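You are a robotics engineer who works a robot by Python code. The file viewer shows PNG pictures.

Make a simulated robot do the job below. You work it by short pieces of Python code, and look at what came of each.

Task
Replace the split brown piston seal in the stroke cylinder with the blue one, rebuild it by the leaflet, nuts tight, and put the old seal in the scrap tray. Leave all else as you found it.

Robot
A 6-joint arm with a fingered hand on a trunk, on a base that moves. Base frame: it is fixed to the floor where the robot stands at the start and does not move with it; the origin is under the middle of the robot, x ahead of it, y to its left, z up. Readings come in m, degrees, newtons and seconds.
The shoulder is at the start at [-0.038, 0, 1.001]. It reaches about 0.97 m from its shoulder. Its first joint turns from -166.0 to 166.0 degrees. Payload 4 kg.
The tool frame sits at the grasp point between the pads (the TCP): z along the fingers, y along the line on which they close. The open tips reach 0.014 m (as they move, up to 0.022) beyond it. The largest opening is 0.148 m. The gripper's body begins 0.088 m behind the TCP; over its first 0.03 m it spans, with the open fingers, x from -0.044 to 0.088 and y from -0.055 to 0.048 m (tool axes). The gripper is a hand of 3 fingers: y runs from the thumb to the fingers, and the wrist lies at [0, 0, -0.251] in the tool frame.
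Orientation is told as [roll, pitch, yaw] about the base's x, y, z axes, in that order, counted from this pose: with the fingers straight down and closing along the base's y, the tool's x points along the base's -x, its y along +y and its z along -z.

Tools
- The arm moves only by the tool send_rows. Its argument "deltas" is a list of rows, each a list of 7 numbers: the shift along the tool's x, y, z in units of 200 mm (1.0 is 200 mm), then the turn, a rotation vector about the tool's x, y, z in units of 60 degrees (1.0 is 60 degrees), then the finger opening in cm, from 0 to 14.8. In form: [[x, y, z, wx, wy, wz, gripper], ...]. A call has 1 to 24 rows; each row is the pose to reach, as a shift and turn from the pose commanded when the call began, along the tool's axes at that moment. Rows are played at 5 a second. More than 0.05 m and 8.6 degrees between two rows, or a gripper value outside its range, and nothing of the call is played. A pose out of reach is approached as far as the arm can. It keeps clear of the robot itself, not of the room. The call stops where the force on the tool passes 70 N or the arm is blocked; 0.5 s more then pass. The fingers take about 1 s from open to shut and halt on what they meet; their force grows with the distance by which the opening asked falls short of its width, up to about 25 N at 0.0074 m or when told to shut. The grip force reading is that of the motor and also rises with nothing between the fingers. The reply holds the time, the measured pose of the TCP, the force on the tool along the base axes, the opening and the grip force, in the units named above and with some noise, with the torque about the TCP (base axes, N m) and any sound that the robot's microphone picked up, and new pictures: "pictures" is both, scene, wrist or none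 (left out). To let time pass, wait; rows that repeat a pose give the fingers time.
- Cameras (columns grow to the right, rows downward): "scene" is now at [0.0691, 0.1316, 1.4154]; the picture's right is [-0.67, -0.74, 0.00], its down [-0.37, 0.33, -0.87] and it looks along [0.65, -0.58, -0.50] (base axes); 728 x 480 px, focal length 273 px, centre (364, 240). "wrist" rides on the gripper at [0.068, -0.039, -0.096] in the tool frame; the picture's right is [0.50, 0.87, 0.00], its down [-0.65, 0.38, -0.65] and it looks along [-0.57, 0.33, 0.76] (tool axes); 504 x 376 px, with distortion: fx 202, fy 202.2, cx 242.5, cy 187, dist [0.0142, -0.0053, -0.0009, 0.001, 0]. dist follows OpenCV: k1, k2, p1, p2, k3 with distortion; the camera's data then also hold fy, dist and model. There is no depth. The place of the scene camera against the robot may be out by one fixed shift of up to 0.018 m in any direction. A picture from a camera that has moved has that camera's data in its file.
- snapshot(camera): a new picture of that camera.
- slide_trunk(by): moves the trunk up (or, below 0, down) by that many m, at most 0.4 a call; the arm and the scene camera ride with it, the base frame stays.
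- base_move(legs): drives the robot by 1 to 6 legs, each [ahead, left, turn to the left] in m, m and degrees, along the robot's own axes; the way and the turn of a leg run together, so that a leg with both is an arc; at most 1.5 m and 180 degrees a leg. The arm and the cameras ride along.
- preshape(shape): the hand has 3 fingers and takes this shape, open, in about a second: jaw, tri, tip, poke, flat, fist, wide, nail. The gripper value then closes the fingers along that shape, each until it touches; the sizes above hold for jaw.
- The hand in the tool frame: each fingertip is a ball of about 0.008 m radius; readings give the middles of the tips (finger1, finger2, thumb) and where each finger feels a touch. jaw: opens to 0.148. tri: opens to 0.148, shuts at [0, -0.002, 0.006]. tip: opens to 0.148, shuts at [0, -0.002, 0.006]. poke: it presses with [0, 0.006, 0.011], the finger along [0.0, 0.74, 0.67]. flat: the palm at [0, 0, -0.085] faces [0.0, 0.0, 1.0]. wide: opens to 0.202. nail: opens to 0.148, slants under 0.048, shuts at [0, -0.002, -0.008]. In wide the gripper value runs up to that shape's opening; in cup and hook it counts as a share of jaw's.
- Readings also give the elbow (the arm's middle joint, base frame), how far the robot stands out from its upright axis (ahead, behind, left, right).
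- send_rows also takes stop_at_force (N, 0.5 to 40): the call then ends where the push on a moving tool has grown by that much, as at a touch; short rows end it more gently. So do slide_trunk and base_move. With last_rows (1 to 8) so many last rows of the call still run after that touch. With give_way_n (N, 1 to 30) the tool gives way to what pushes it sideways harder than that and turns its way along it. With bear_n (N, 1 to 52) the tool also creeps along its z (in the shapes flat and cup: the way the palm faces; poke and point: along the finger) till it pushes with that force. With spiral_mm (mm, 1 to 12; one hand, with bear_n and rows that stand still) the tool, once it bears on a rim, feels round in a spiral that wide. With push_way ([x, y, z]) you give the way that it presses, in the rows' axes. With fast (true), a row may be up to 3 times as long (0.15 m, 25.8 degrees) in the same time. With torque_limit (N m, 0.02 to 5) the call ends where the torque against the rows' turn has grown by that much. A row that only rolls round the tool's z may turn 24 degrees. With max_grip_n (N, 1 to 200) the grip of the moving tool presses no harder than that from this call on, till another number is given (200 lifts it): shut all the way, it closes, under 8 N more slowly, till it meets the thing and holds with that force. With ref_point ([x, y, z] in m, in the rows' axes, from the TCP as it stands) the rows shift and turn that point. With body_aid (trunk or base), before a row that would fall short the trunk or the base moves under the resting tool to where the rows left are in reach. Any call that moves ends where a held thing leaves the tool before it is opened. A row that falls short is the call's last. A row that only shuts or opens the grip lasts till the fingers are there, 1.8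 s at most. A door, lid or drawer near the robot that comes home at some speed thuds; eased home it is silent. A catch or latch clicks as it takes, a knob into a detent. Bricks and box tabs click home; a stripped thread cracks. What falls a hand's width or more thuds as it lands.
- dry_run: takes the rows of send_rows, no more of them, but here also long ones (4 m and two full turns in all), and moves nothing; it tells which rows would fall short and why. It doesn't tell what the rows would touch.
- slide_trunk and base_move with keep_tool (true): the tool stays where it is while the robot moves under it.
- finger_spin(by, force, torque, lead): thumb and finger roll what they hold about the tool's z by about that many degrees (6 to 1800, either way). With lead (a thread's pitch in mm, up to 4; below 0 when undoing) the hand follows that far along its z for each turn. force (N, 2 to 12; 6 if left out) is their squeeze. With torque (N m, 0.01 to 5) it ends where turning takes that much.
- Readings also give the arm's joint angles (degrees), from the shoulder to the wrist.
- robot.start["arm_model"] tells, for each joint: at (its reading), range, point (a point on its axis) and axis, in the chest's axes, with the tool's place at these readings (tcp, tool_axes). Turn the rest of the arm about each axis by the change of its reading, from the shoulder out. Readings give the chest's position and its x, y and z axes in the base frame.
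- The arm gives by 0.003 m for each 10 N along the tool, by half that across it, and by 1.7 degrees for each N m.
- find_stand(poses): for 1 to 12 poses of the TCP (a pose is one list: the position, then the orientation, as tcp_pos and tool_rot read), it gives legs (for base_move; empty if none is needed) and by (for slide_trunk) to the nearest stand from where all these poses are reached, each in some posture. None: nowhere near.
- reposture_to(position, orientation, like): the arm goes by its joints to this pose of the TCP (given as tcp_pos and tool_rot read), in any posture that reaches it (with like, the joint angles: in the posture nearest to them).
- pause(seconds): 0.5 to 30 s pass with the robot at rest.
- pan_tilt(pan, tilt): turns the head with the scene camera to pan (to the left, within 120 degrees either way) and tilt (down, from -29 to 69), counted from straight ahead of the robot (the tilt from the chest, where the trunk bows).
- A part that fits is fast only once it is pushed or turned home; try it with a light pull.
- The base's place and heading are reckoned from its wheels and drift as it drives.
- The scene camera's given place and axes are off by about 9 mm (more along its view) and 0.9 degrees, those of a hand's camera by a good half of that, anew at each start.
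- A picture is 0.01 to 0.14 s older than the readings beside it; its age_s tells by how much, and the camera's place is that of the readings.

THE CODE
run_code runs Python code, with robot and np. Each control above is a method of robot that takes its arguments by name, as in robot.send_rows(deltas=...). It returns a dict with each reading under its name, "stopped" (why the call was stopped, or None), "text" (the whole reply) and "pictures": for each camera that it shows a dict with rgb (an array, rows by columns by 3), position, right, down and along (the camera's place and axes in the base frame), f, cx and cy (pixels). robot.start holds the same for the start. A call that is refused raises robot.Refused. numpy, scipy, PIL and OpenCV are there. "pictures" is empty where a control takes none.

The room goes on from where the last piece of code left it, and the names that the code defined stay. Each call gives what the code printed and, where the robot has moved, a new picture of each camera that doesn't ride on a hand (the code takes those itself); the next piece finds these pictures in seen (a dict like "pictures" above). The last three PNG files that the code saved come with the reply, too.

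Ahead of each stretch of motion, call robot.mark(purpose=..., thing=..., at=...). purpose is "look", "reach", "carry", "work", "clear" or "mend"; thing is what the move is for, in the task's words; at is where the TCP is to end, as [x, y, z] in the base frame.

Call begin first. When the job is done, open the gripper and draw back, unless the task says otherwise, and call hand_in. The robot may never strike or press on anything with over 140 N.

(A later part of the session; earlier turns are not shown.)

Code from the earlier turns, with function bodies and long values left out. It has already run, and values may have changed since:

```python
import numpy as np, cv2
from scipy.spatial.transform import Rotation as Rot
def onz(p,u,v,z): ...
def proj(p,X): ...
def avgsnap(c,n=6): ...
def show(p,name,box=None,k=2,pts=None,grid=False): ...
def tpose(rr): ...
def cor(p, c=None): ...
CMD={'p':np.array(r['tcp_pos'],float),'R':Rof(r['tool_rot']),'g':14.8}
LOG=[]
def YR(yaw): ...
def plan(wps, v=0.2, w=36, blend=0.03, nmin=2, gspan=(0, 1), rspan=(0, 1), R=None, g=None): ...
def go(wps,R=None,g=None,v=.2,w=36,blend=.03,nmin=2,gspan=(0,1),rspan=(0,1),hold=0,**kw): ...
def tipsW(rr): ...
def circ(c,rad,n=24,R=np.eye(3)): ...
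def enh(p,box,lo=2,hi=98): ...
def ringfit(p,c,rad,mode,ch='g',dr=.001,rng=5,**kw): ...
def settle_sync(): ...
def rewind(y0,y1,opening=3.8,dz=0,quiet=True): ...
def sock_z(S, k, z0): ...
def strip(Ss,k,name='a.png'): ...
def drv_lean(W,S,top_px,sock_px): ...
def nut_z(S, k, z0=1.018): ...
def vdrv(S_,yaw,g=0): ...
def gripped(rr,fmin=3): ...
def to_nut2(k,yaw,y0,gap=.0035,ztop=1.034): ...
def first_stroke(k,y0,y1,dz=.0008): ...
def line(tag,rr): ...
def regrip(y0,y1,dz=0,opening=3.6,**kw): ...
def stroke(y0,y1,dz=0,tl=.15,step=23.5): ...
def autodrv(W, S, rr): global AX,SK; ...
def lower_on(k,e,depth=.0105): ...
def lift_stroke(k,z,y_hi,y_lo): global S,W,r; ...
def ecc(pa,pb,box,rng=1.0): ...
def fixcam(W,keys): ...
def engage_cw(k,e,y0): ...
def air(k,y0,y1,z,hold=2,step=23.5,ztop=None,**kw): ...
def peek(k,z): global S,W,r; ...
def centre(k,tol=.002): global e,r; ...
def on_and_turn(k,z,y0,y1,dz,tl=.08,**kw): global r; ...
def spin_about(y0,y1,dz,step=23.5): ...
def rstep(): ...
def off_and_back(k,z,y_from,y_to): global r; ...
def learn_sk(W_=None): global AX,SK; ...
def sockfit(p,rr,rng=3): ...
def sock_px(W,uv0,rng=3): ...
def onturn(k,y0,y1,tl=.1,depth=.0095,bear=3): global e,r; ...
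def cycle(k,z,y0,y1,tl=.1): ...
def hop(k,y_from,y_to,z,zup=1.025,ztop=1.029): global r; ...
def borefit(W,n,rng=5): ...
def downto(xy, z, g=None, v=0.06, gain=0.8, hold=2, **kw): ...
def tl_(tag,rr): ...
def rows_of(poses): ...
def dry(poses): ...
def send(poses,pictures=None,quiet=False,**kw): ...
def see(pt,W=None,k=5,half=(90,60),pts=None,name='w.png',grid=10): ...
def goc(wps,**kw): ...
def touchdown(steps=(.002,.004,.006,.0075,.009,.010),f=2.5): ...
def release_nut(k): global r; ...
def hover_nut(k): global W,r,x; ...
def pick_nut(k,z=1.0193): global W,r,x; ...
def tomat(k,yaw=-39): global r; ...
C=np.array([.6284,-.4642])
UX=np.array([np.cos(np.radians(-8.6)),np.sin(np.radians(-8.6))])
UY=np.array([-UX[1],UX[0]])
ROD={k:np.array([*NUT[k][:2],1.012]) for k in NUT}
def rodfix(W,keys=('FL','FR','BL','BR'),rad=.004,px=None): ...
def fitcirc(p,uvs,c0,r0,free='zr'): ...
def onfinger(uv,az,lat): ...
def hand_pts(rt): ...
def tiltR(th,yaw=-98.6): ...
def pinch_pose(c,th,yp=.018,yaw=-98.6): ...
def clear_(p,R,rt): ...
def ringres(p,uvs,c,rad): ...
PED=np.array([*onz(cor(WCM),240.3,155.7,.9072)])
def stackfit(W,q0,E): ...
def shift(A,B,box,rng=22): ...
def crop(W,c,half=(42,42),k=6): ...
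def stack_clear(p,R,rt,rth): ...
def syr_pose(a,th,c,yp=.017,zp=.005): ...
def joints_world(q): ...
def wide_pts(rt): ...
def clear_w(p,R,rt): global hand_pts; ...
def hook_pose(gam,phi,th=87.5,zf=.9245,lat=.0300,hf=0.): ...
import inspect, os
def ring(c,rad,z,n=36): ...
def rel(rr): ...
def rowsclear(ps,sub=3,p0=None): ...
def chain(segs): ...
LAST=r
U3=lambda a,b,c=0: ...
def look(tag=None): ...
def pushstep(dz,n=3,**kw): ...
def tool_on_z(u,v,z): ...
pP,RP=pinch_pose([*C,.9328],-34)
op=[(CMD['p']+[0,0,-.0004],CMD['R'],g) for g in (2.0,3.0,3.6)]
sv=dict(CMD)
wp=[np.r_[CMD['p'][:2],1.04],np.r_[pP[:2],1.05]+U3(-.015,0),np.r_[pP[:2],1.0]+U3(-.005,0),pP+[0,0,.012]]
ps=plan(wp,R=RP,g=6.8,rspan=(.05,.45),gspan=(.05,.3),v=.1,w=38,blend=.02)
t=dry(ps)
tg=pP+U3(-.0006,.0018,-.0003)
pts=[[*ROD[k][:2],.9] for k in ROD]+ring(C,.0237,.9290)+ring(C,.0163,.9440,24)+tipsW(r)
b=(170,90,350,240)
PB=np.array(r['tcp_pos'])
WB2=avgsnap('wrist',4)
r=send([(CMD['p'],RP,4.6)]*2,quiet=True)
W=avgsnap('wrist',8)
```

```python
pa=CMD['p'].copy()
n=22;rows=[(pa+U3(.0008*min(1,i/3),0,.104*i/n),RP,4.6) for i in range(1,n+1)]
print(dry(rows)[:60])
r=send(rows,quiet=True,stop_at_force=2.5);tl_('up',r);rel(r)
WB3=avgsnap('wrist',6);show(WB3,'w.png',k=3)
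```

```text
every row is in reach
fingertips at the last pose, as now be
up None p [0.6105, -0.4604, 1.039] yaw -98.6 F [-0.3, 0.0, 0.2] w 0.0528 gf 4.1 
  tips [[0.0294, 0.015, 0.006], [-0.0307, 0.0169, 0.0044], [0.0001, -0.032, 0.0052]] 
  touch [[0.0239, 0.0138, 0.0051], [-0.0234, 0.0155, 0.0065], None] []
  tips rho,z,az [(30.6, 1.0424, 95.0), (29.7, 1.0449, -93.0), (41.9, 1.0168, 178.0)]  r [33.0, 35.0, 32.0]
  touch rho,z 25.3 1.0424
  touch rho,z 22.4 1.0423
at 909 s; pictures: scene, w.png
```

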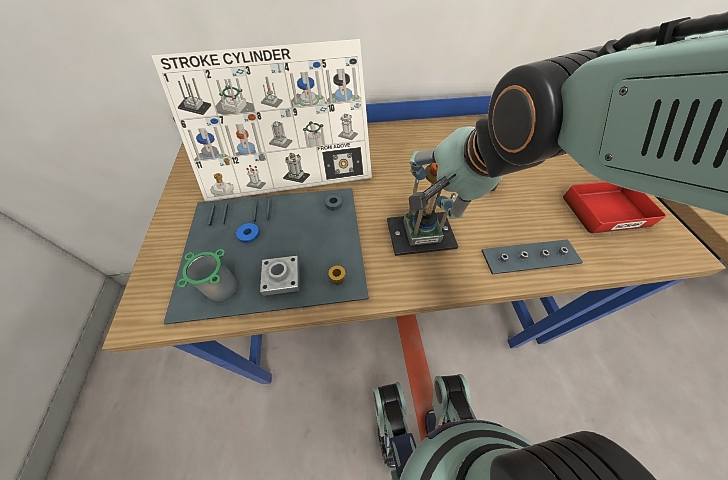

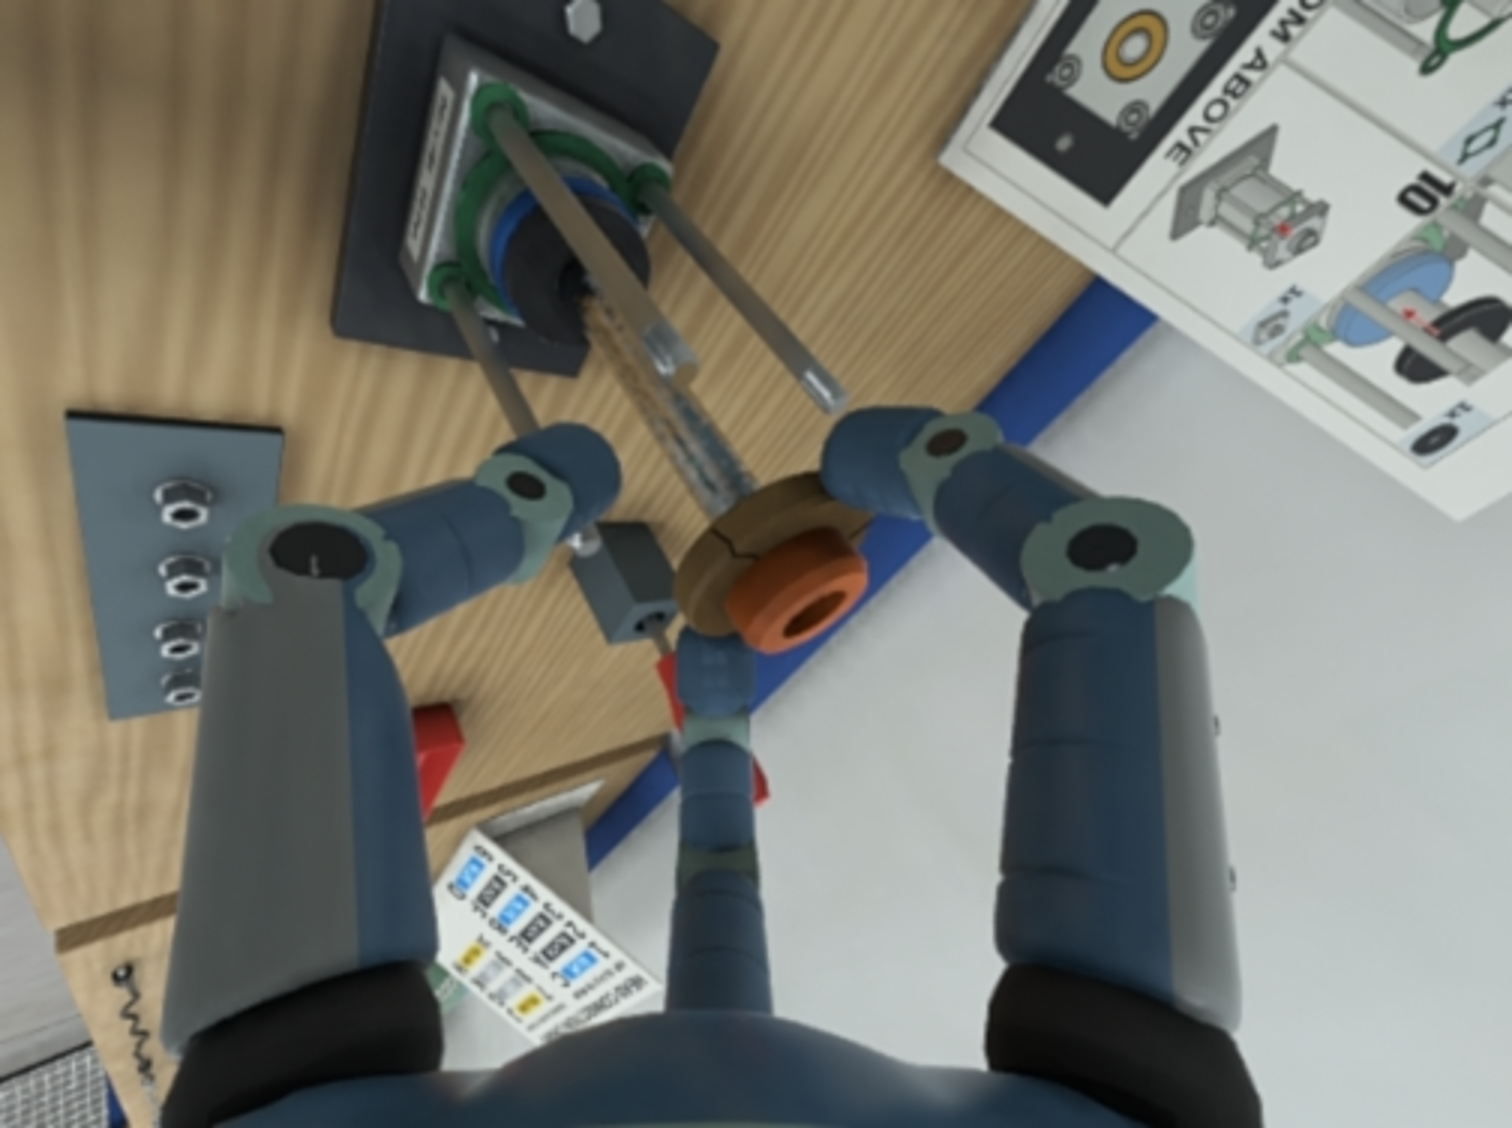

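```python
WB3=avgsnap('wrist',10);t,Rm=tpose(LAST)
cs=np.r_[C,.9330]+(t-PB)
def sealpts(c,R=np.eye(3),n=40): return circ(c+R@[0,0,-.004],.0237,n,R)+circ(c+R@[0,0,.002],.0237,n,R)+circ(c+R@[0,0,.012],.0163,n,R)+circ(c+R@[0,0,.014],.0088,20,R)
b=(210,140,310,230);show(cor(enh(WB3,b)),'w.png',box=b,k=12,pts=sealpts(cs),grid=10)
show(cor(enh(WB2,b)),'a.png',box=b,k=12,pts=sealpts(np.r_[C,.9330]),grid=10)
```

```text
at 912 s; pictures: w.png, a.png
```

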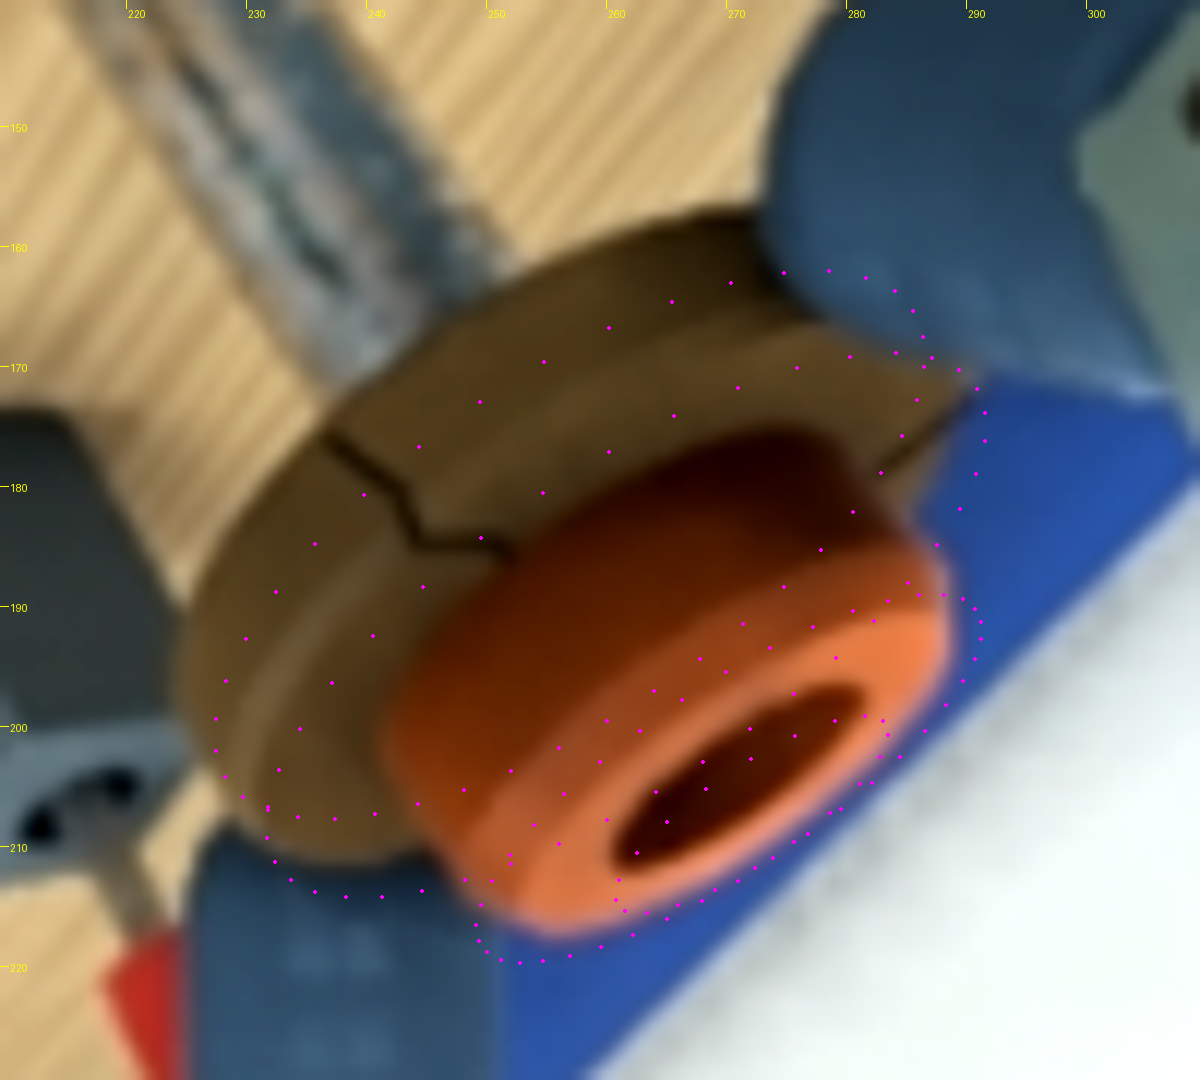

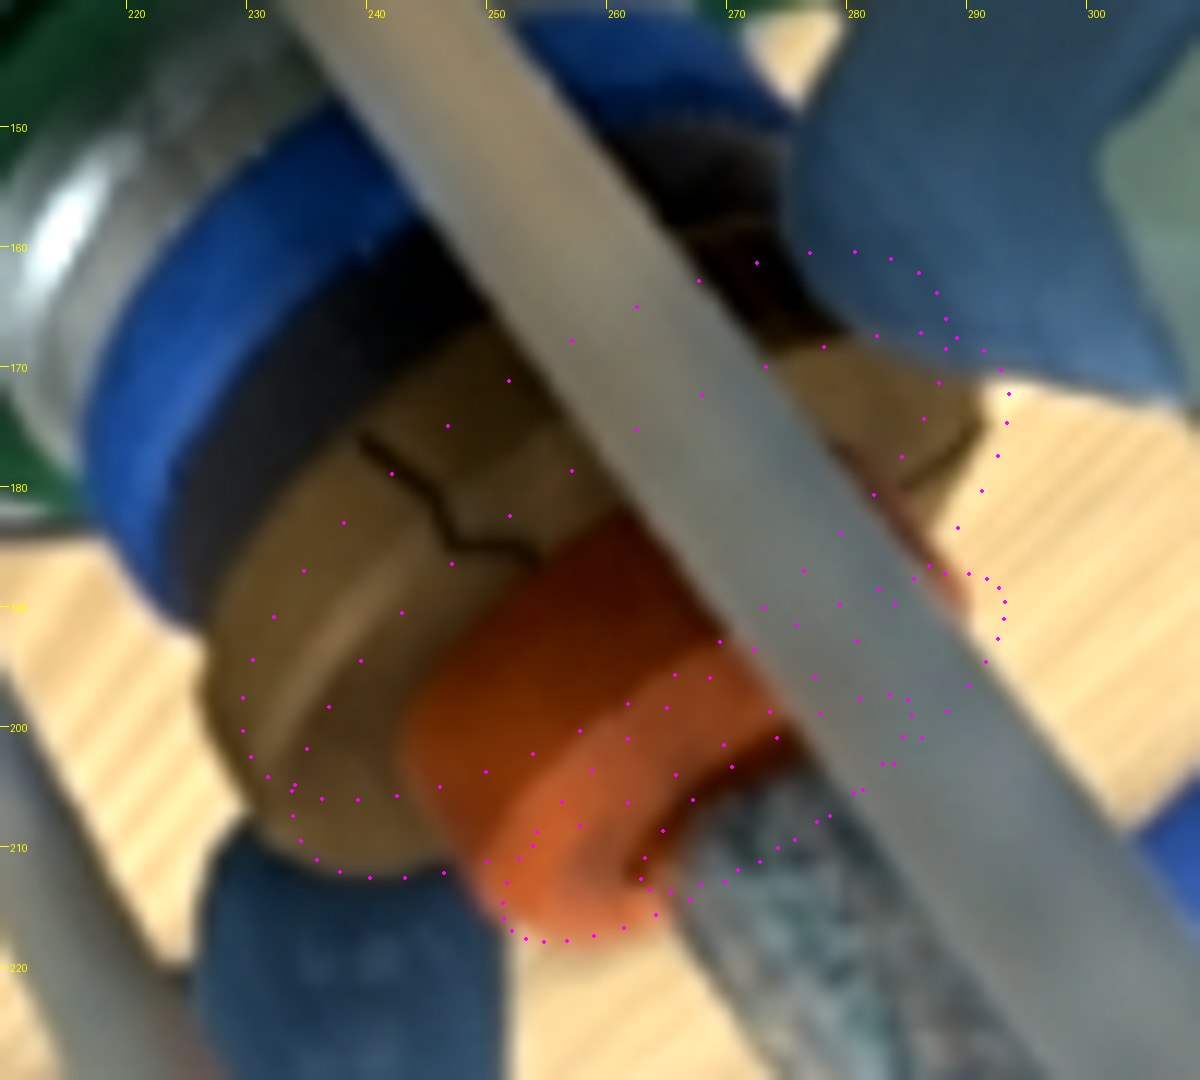

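```python
offB=np.r_[PB[:2]-C,0]
PT=np.r_[PED[:2],.9072]+offB+U3(-.0025,0)
pa=CMD['p'].copy()
r=goc([pa+[0,0,.035],np.r_[PT[:2],1.06],PT+[0,0,.013]],v=.16,blend=[.03,.06]);tl_('over',r);print(np.array(r['tcp_pos'])-CMD['p'])
W=avgsnap('wrist',8);t=np.array(r['tcp_pos'])
capc=[np.r_[PED[:2]+UX*a*.0345+UY*b_*.0345,.8927] for a in(-1,1) for b_ in(-1,1)]
b=(150,90,350,260);show(cor(enh(W,b)),'w.png',box=b,k=6,pts=circ(np.r_[PED[:2],.9072],.0165)+circ(np.r_[PED[:2],.8927],.0165)+capc+tipsW(r),grid=10)
```

```text
Traceback (most recent call last):
  File "code238", line 4, in <module>
    r=goc([pa+[0,0,.035],np.r_[PT[:2],1.06],PT+[0,0,.013]],v=.16,blend=[.03,.06]);tl_('over',r);print(np.array(r['tcp_pos'])-CMD['p'])
  File "code140", line 3, in goc
    assert t.startswith('every row is in reach'),t
           ~~~~~~~~~~~~^^^^^^^^^^^^^^^^^^^^^^^^^
AssertionError: would fall short: row 18, 19, 20 (row 18: the arm would meet the robot's body; short by 0.015 m and 0.0 degrees; the last pose is in reach with the trunk moved by -0.05 m; with body_aid the robot looks for a place from which the rows are in reach)
fingertips at the last pose, as now bent (base frame): [[0.595, -0.12, 0.924], [0.587, -0.179, 0.925], [0.552, -0.144, 0.898]]
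at 915 s; pictures: scene
```

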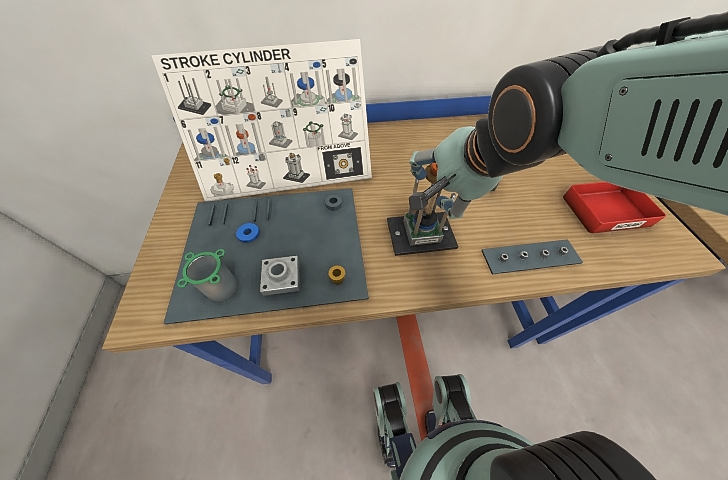

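```python
Rz=lambda a:Rot.from_euler('z',a,degrees=True).as_matrix()
for a in (90,-90):
    PT=np.r_[PED[:2],.9072]+Rz(a)@(offB+U3(-.0025,0))
    ps=plan([pa+[0,0,.035],np.r_[PT[:2],1.06],PT],v=.16,blend=[.03,.06],R=Rz(a)@RP,rspan=(.1,.8));print(a,len(ps),dry(ps)[:250])
```

```text
90 24 every row is in reach
fingertips at the last pose, as now bent (base frame): [[0.565, -0.152, 0.911], [0.624, -0.16, 0.912], [0.589, -0.195, 0.885]]
-90 24 every row is in reach
fingertips at the last pose, as now bent (base frame): [[0.627, -0.15, 0.911], [0.568, -0.142, 0.912], [0.603, -0.107, 0.885]]
at 917 s; pictures: scene
```

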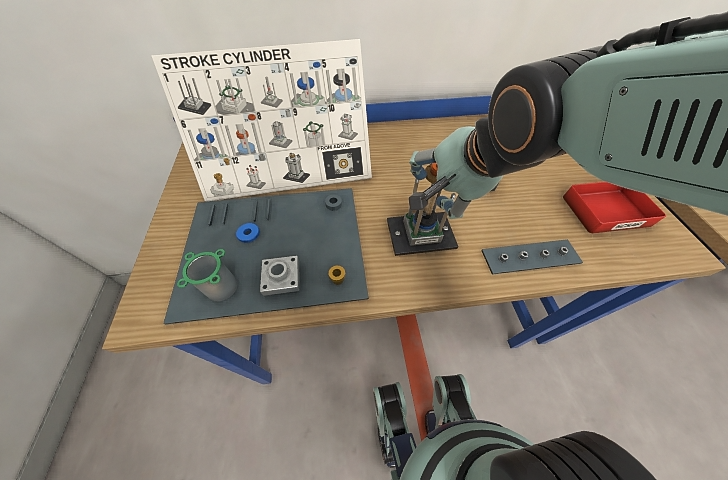

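```python
PT=np.r_[PED[:2],.9072]+Rz(90)@(offB+U3(-.0025,0));RT=Rz(90)@RP
robot.mark(purpose='carry',thing='brown seal with red ring',at=list(np.round(PT,4)))
r=goc([pa+[0,0,.035],np.r_[PT[:2],1.06],PT+[0,0,.013]],v=.15,w=30,blend=[.03,.06],R=RT,rspan=(.1,.8));tl_('over',r);print(np.array(r['tcp_pos'])-CMD['p'],r['joint angles'])
W=avgsnap('wrist',8);t=np.array(r['tcp_pos'])
capc=[np.r_[PED[:2]+UX*a*.0345+UY*b_*.0345,.8927] for a in(-1,1) for b_ in(-1,1)]
b=(150,90,350,260);show(cor(enh(W,b)),'w.png',box=b,k=6,pts=circ(np.r_[PED[:2],.9072],.0165)+circ(np.r_[PED[:2],.8927],.0165)+capc+tipsW(r),grid=10)
```

```text
over None p [0.5931, -0.1717, 0.9193] yaw -8.6 F [-0.2, 0.2, 0.4] w 0.0528 gf 3.7 
  tips [[0.0294, 0.015, 0.006], [-0.0307, 0.0169, 0.0044], [0.0001, -0.032, 0.0052]] 
  touch [[0.0243, 0.0144, 0.0042], [-0.0234, 0.016, 0.0062], None] []
[ 0.0005 -0.0012 -0.0009] [-25.9, 4.6, 0.0, 121.7, 45.1, 37.4, -99.9]
at 925 s; pictures: scene, w.png
```

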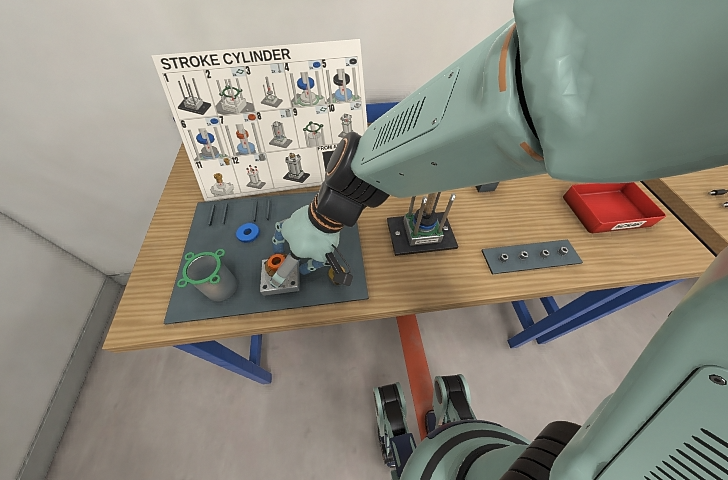

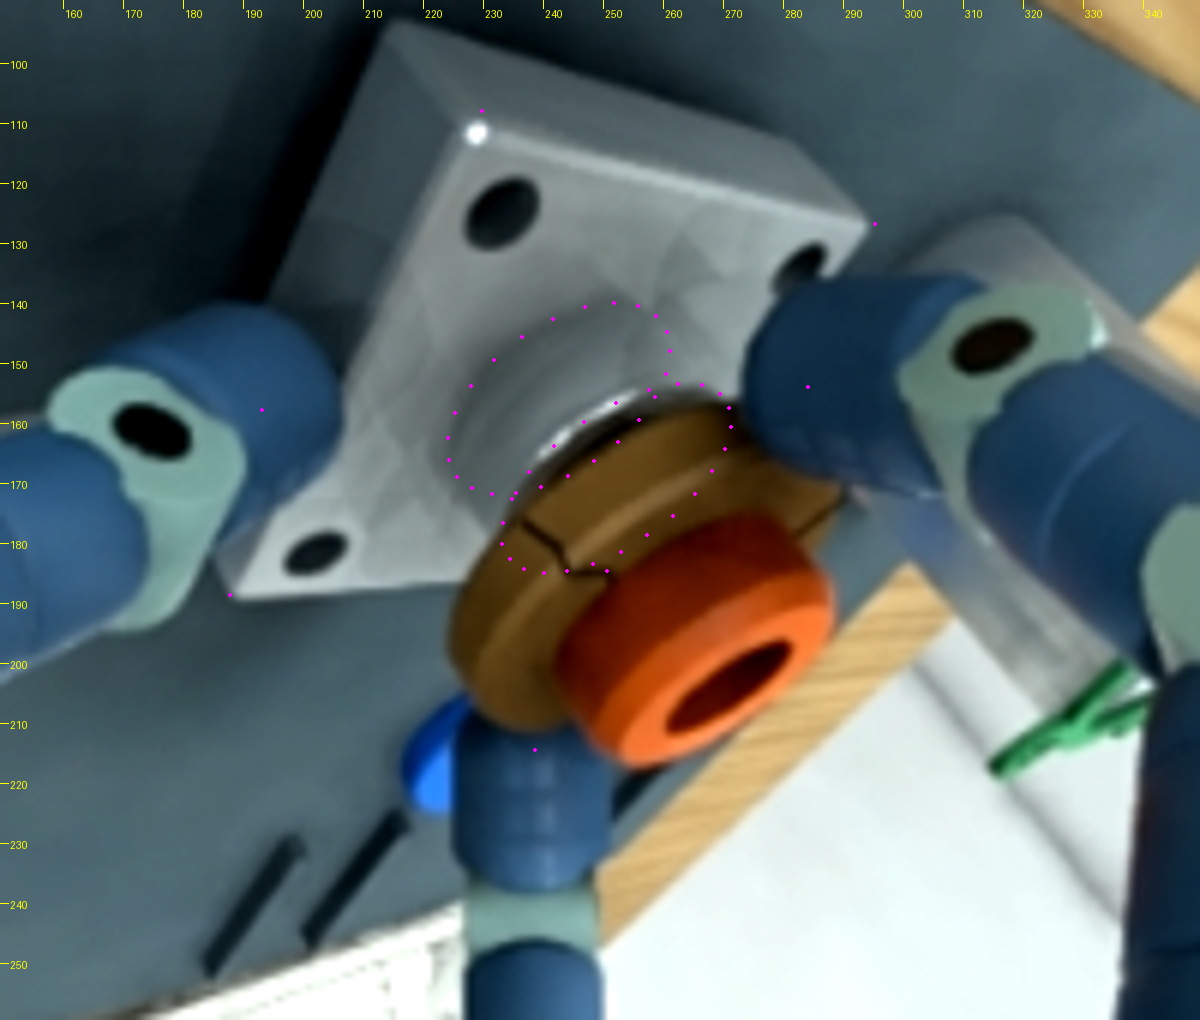

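```python
pa=CMD['p']+U3(0,.0004);n=7
r=send([(pa+[0,0,-.016*i/n],RT,4.6) for i in range(1,n+1)],quiet=True,stop_at_force=1.5);tl_('set',r);print(CMD['p'],PT)
W=avgsnap('wrist',6);show(cor(enh(W,b)),'w.png',box=b,k=6,pts=circ(np.r_[PED[:2],.9072],.0165)+capc+tipsW(r),grid=10)
```

```text
set stopped in row 7: the force on the tool changed by as much as was asked; the commanded pose now lies on the row's line, as far along as the tool got p [0.5921, -0.1712, 0.9091] yaw -8.6 F [0.7, 0.1, 0.9] w 0.053 gf 4.0 
  tips [[0.0294, 0.015, 0.006], [-0.0307, 0.0169, 0.0044], [0.0001, -0.032, 0.0052]] 
  touch [[0.0244, 0.0152, 0.0057], [-0.024, 0.0174, 0.0057], None] []
[ 0.5927 -0.1701  0.9091] [ 0.5926 -0.1705  0.9072]
at 931 s; pictures: scene, w.png
```

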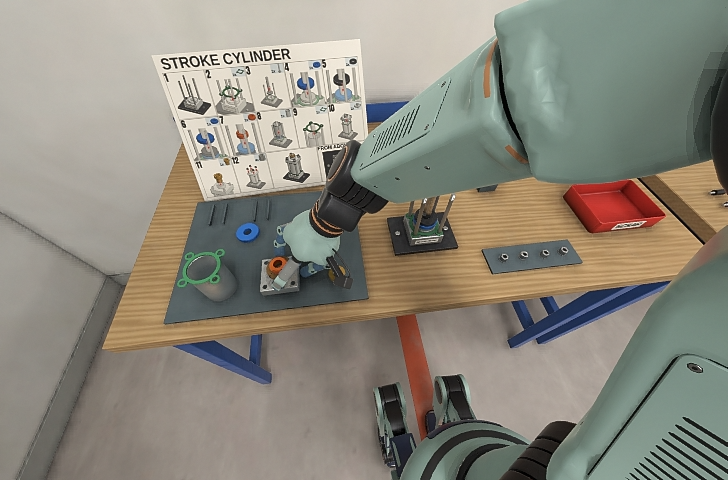

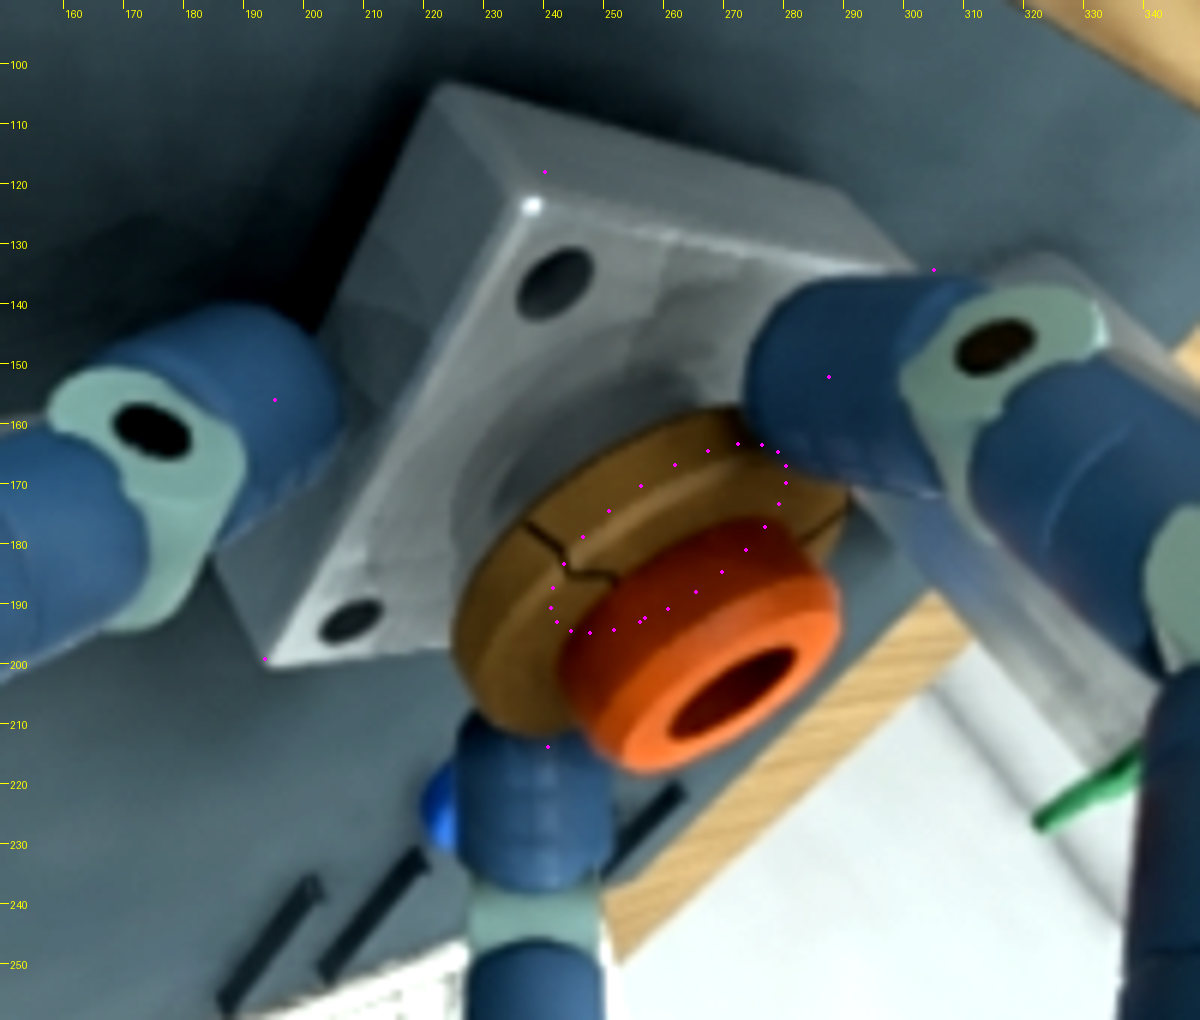

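```python
import re
seen_=set()
for tx in LOG:
    if 'shape: nail' in tx:
        w_=re.search(r'width: ([\d.]+)',tx).group(1);ft=re.search(r'fingertips: (.*)',tx).group(1);gf=re.search(r'finger_force: ([\d.]+)',tx).group(1)
        k=round(float(w_),3)
        if k not in seen_ and float(gf)<.5: seen_.add(k);print(w_,ft)
BLUE=np.array([.733,-.0895]);RB=YR(-8.6)
robot.mark(purpose='clear',thing='brown seal with red ring',at=list(np.round(CMD['p']+[0,0,.05],4)))
pa=CMD['p'].copy();BRN=np.array(r['tcp_pos'])[:2]-(Rz(90)@offB)[:2]
r=send([(pa+[0,0,-.0005],RT,5.6),(pa+[0,0,-.0005],RT,6.6),(pa+[0,0,.002],RT,7.4)],quiet=True);tl_('open',r)
hb=np.r_[BLUE-UY*.018,.93]
robot.mark(purpose='reach',thing='new blue seal',at=list(np.round(np.r_[hb[:2],.868],4)))
r=goc([pa+[0,0,.06],np.r_[hb[:2]-UX*.02,.975],hb],R=RB,g=14.8,rspan=(.15,.8),gspan=(.15,.7),v=.14,blend=.04);tl_('hover',r)
r=robot.preshape(shape='nail');LAST=r;CMD['g']=14.8
WN0=avgsnap('wrist',8);show(cor(WN0),'w.png',k=3,pts=circ(np.r_[BLUE,.8735],.0237)+circ(np.r_[BLUE,.8735],.0085,12))
```

```text
0.0427 [[0.0255, 0.0149, -0.008], [-0.026, 0.0153, -0.0081], [0.0001, -0.0303, -0.0087]]
0.0478 [[0.0272, 0.0147, -0.0075], [-0.0274, 0.016, -0.0076], [0.0003, -0.0314, -0.0077]]
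0.0788 [[0.0407, 0.024, 0.0055], [-0.0416, 0.0239, 0.0053], [-0.0003, -0.0467, 0.0061]]
open None p [0.5916, -0.1709, 0.9107] yaw -8.6 F [-0.3, 0.7, 1.0] w 0.0732 gf 0.1 
  tips [[0.0377, 0.0231, 0.0062], [-0.0381, 0.0222, 0.0058], [0.0007, -0.045, 0.006]] 
  touch None []
hover None p [0.7299, -0.1071, 0.9314] yaw -8.6 F [0.1, -0.6, 0.4] w 0.1465 gf 0.1 
  tips [[0.0708, 0.0405, 0.0056], [-0.0716, 0.0406, 0.0062], [-0.0003, -0.0817, 0.0054]] 
  touch None []
at 936 s; pictures: scene, w.png
```

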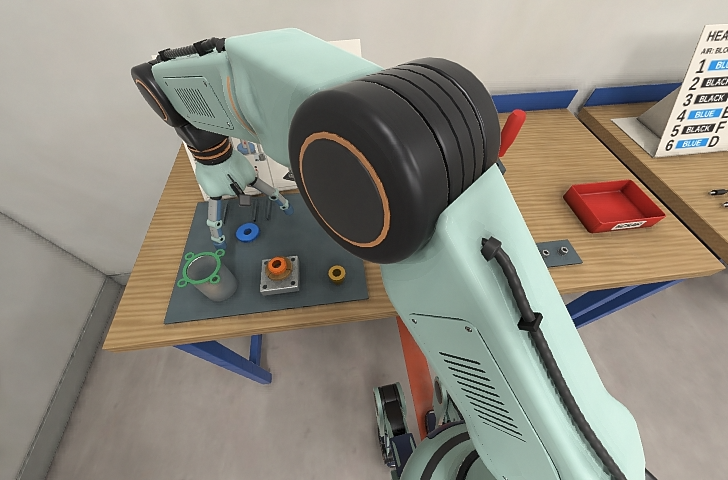

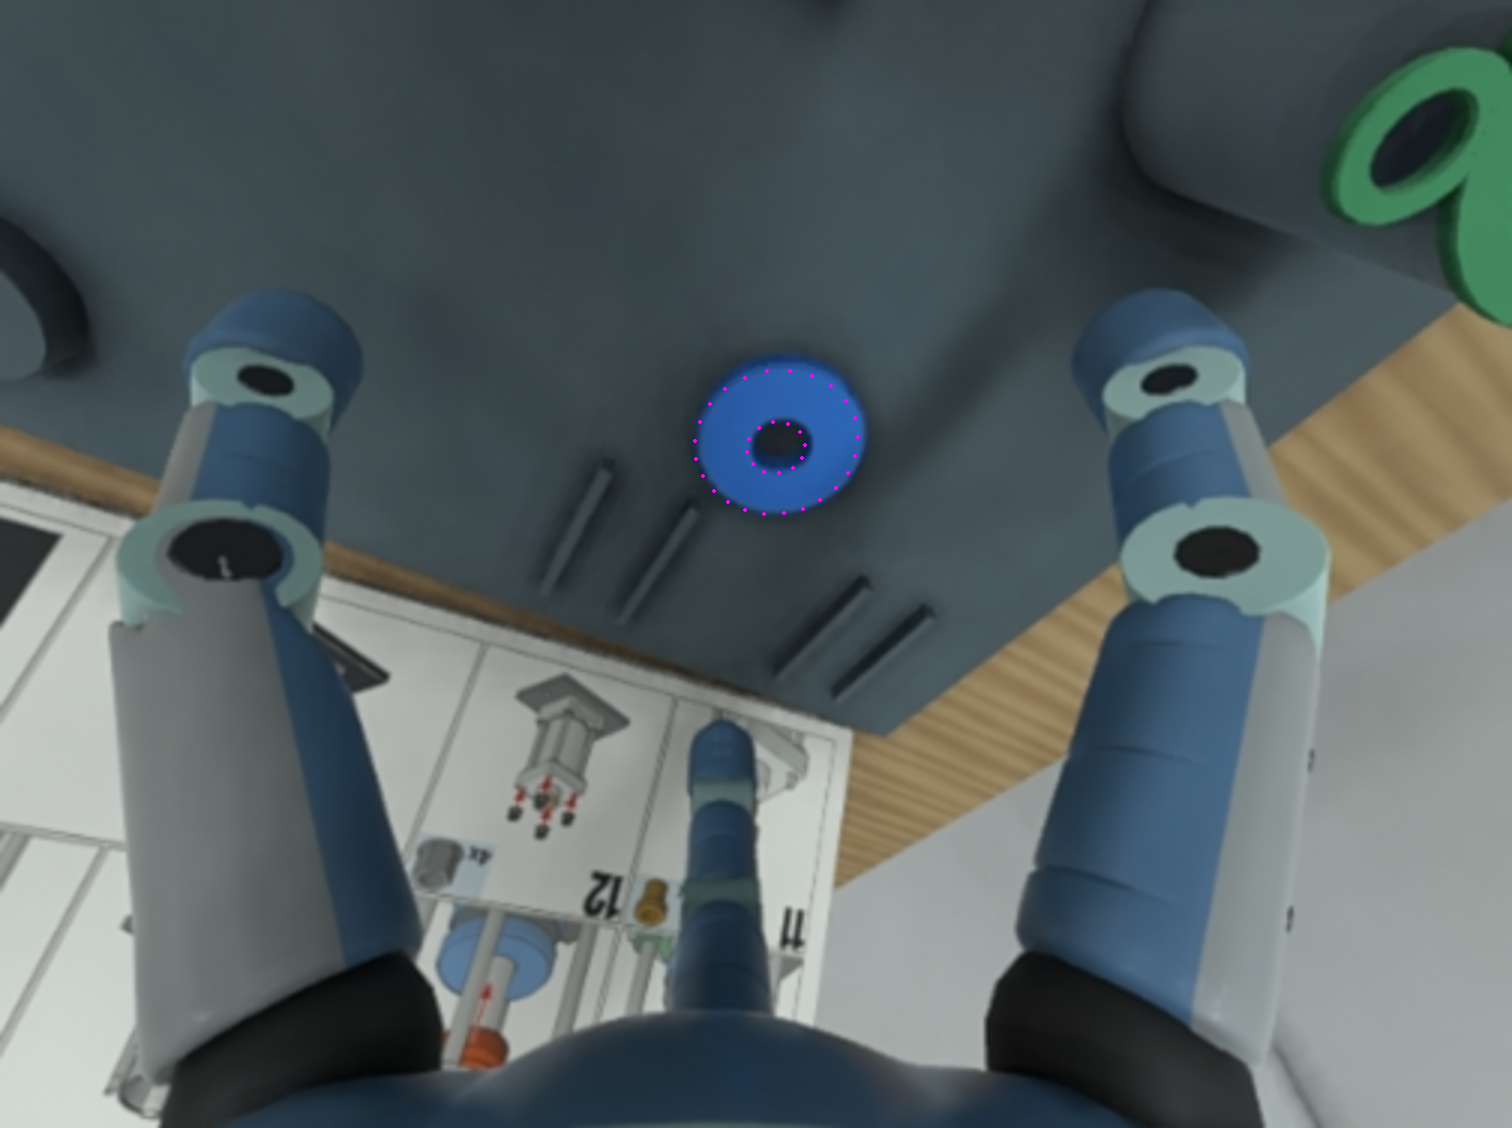

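```python
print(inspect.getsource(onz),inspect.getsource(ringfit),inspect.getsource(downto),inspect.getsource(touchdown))
def bluefit(W,z,guess):
    p=cor(W);im=p['rgb'].astype(float);m=(im[...,2]-im[...,0]);u,v=proj(p,np.r_[guess,z])[0]
    # bore and far rim from the blue mask
    from scipy import ndimage as ni
    hi=np.percentile(m[int(v)-20:int(v)+20,int(u)-20:int(u)+20],80);mk=m>(hi+15)/2
    lab,n=ni.label(~mk);hole=lab==lab[int(round(v)),int(round(u))]
    vs,us=np.nonzero(hole);print('hole px',len(us),us.mean(),vs.mean(),us.min(),us.max(),vs.min(),vs.max())
    return us.mean(),vs.mean(),us.min(),us.max(),vs.min(),vs.max()
bluefit(WN0,.8735,BLUE)
b=(225,112,295,178);show(cor(enh(WN0,b)),'w.png',box=b,k=14,pts=circ(np.r_[BLUE,.8735],.022)+circ(np.r_[BLUE,.8655],.0237)+circ(np.r_[BLUE,.8735],.0085,12),grid=5)
```

```text
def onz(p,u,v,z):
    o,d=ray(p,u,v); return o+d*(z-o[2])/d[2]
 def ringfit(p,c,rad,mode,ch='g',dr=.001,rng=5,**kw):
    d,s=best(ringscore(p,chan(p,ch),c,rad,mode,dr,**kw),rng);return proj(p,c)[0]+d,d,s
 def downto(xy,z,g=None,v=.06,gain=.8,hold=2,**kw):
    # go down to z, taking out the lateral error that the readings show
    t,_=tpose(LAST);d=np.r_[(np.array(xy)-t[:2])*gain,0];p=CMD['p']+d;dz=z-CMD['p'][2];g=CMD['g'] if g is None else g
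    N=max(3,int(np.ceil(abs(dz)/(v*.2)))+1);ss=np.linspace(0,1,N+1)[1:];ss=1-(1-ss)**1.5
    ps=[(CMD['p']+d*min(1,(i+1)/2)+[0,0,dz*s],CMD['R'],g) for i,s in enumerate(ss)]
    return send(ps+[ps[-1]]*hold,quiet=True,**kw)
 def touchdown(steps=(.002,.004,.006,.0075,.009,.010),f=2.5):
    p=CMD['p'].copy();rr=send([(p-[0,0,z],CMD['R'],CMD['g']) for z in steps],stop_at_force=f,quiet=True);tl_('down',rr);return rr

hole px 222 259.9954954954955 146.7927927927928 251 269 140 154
at 936 s; pictures: w.png
```

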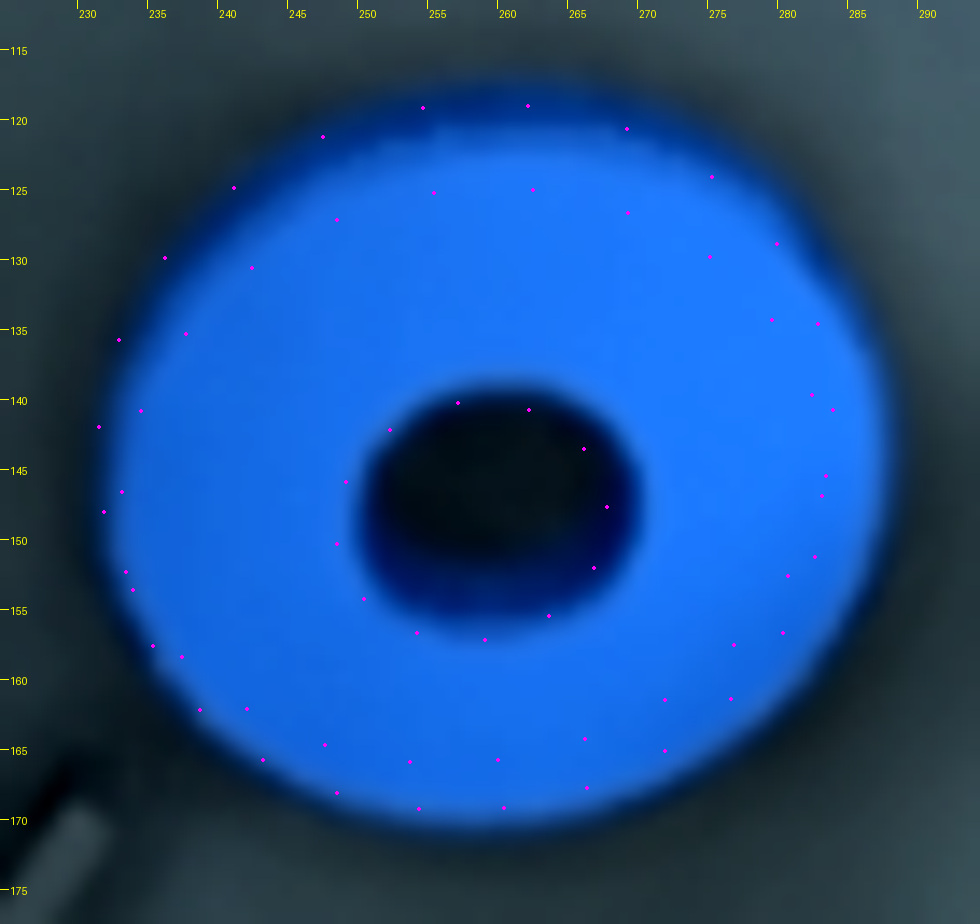

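```python
BLUE=onz(cor(WN0),260.0,147.5,.8735)[:2];print(BLUE)
tb=BLUE-UY*.0178
t,_=tpose(LAST)
r=goc([np.r_[tb+.5*(CMD['p'][:2]-t[:2]),.886]],g=6.6,gspan=(0,.7),v=.06);tl_('low',r);print(np.array(r['tcp_pos'])[:2]-tb)
WN1=avgsnap('wrist',8);q=bluefit(WN1,.8735,BLUE)
b=(190,120,340,240);show(cor(enh(WN1,b)),'w.png',box=b,k=8,pts=circ(np.r_[BLUE,.8735],.023)+circ(np.r_[BLUE,.8655],.0246)+circ(np.r_[BLUE,.8735],.0088,12)+tipsW(r),grid=10)
```

```text
[ 0.7311 -0.0886]
low None p [0.728, -0.1072, 0.8867] yaw -8.6 F [-0.6, 0.1, 0.1] w 0.0747 gf 2.2 
  tips [[0.0358, 0.0207, 0.0033], [-0.0368, 0.0215, 0.0045], [0.0002, -0.0478, 0.0066]] 
  touch None []
[-0.0004 -0.001 ]
hole px 306 262.20588235294116 181.54575163398692 251 273 174 190
at 937 s; pictures: scene, w.png
```

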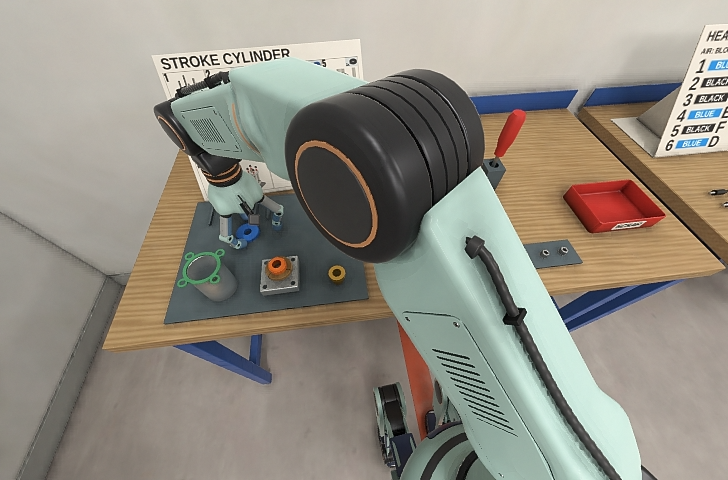

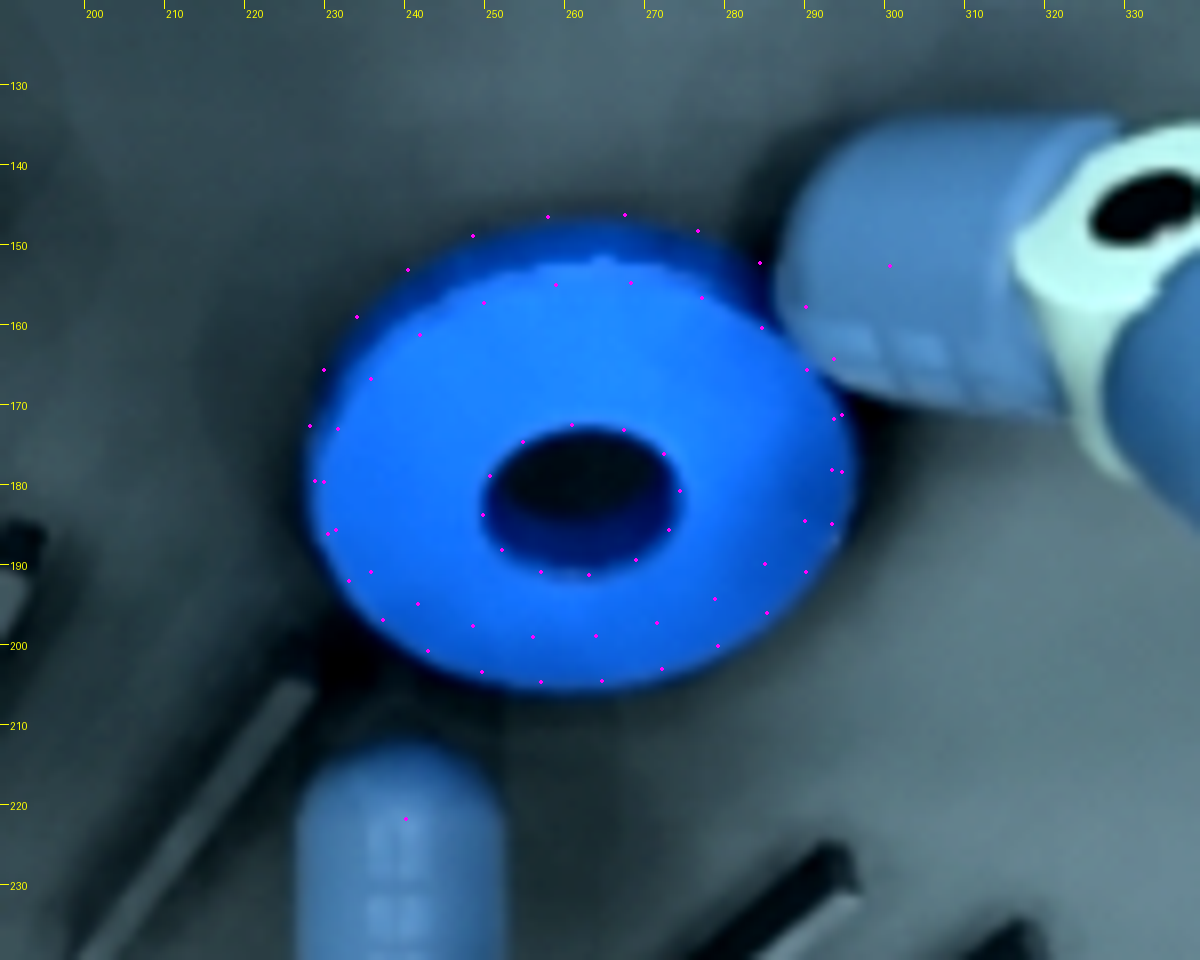

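```python
q=robot.snapshot(camera='wrist');print(q['text'][:700])
```

```text
taken
at 937 s; pictures: none, as the robot has not moved
```

```python
pa=CMD['p']+U3(0,.0004)
rows=[(pa+[0,0,-z],RB,6.3) for z in (.002,.004,.006,.008,.010,.012,.014,.016,.018,.020)]
r=send(rows,quiet=True,stop_at_force=2.5);tl_('mat',r);print(CMD['p'])
W=avgsnap('wrist',6);show(cor(enh(W,b)),'w.png',box=b,k=8,pts=circ(np.r_[BLUE,.8735],.023)+circ(np.r_[BLUE,.8655],.0246)+tipsW(r),grid=10)
```

```text
mat stopped in row 7: the force on the tool changed by as much as was asked; the commanded pose now lies on the row's line, as far along as the tool got p [0.7275, -0.107, 0.8761] yaw -8.6 F [0.3, 0.2, -0.4] w 0.0627 gf 0.1 
  tips [[0.0341, 0.0203, 0.0004], [-0.0337, 0.0206, 0.0], [-0.0001, -0.0401, 0.0012]] 
  touch [[0.0336, 0.0167, 0.0097], None, None] []
[ 0.7287 -0.1059  0.8761]
at 939 s; pictures: scene, w.png
```

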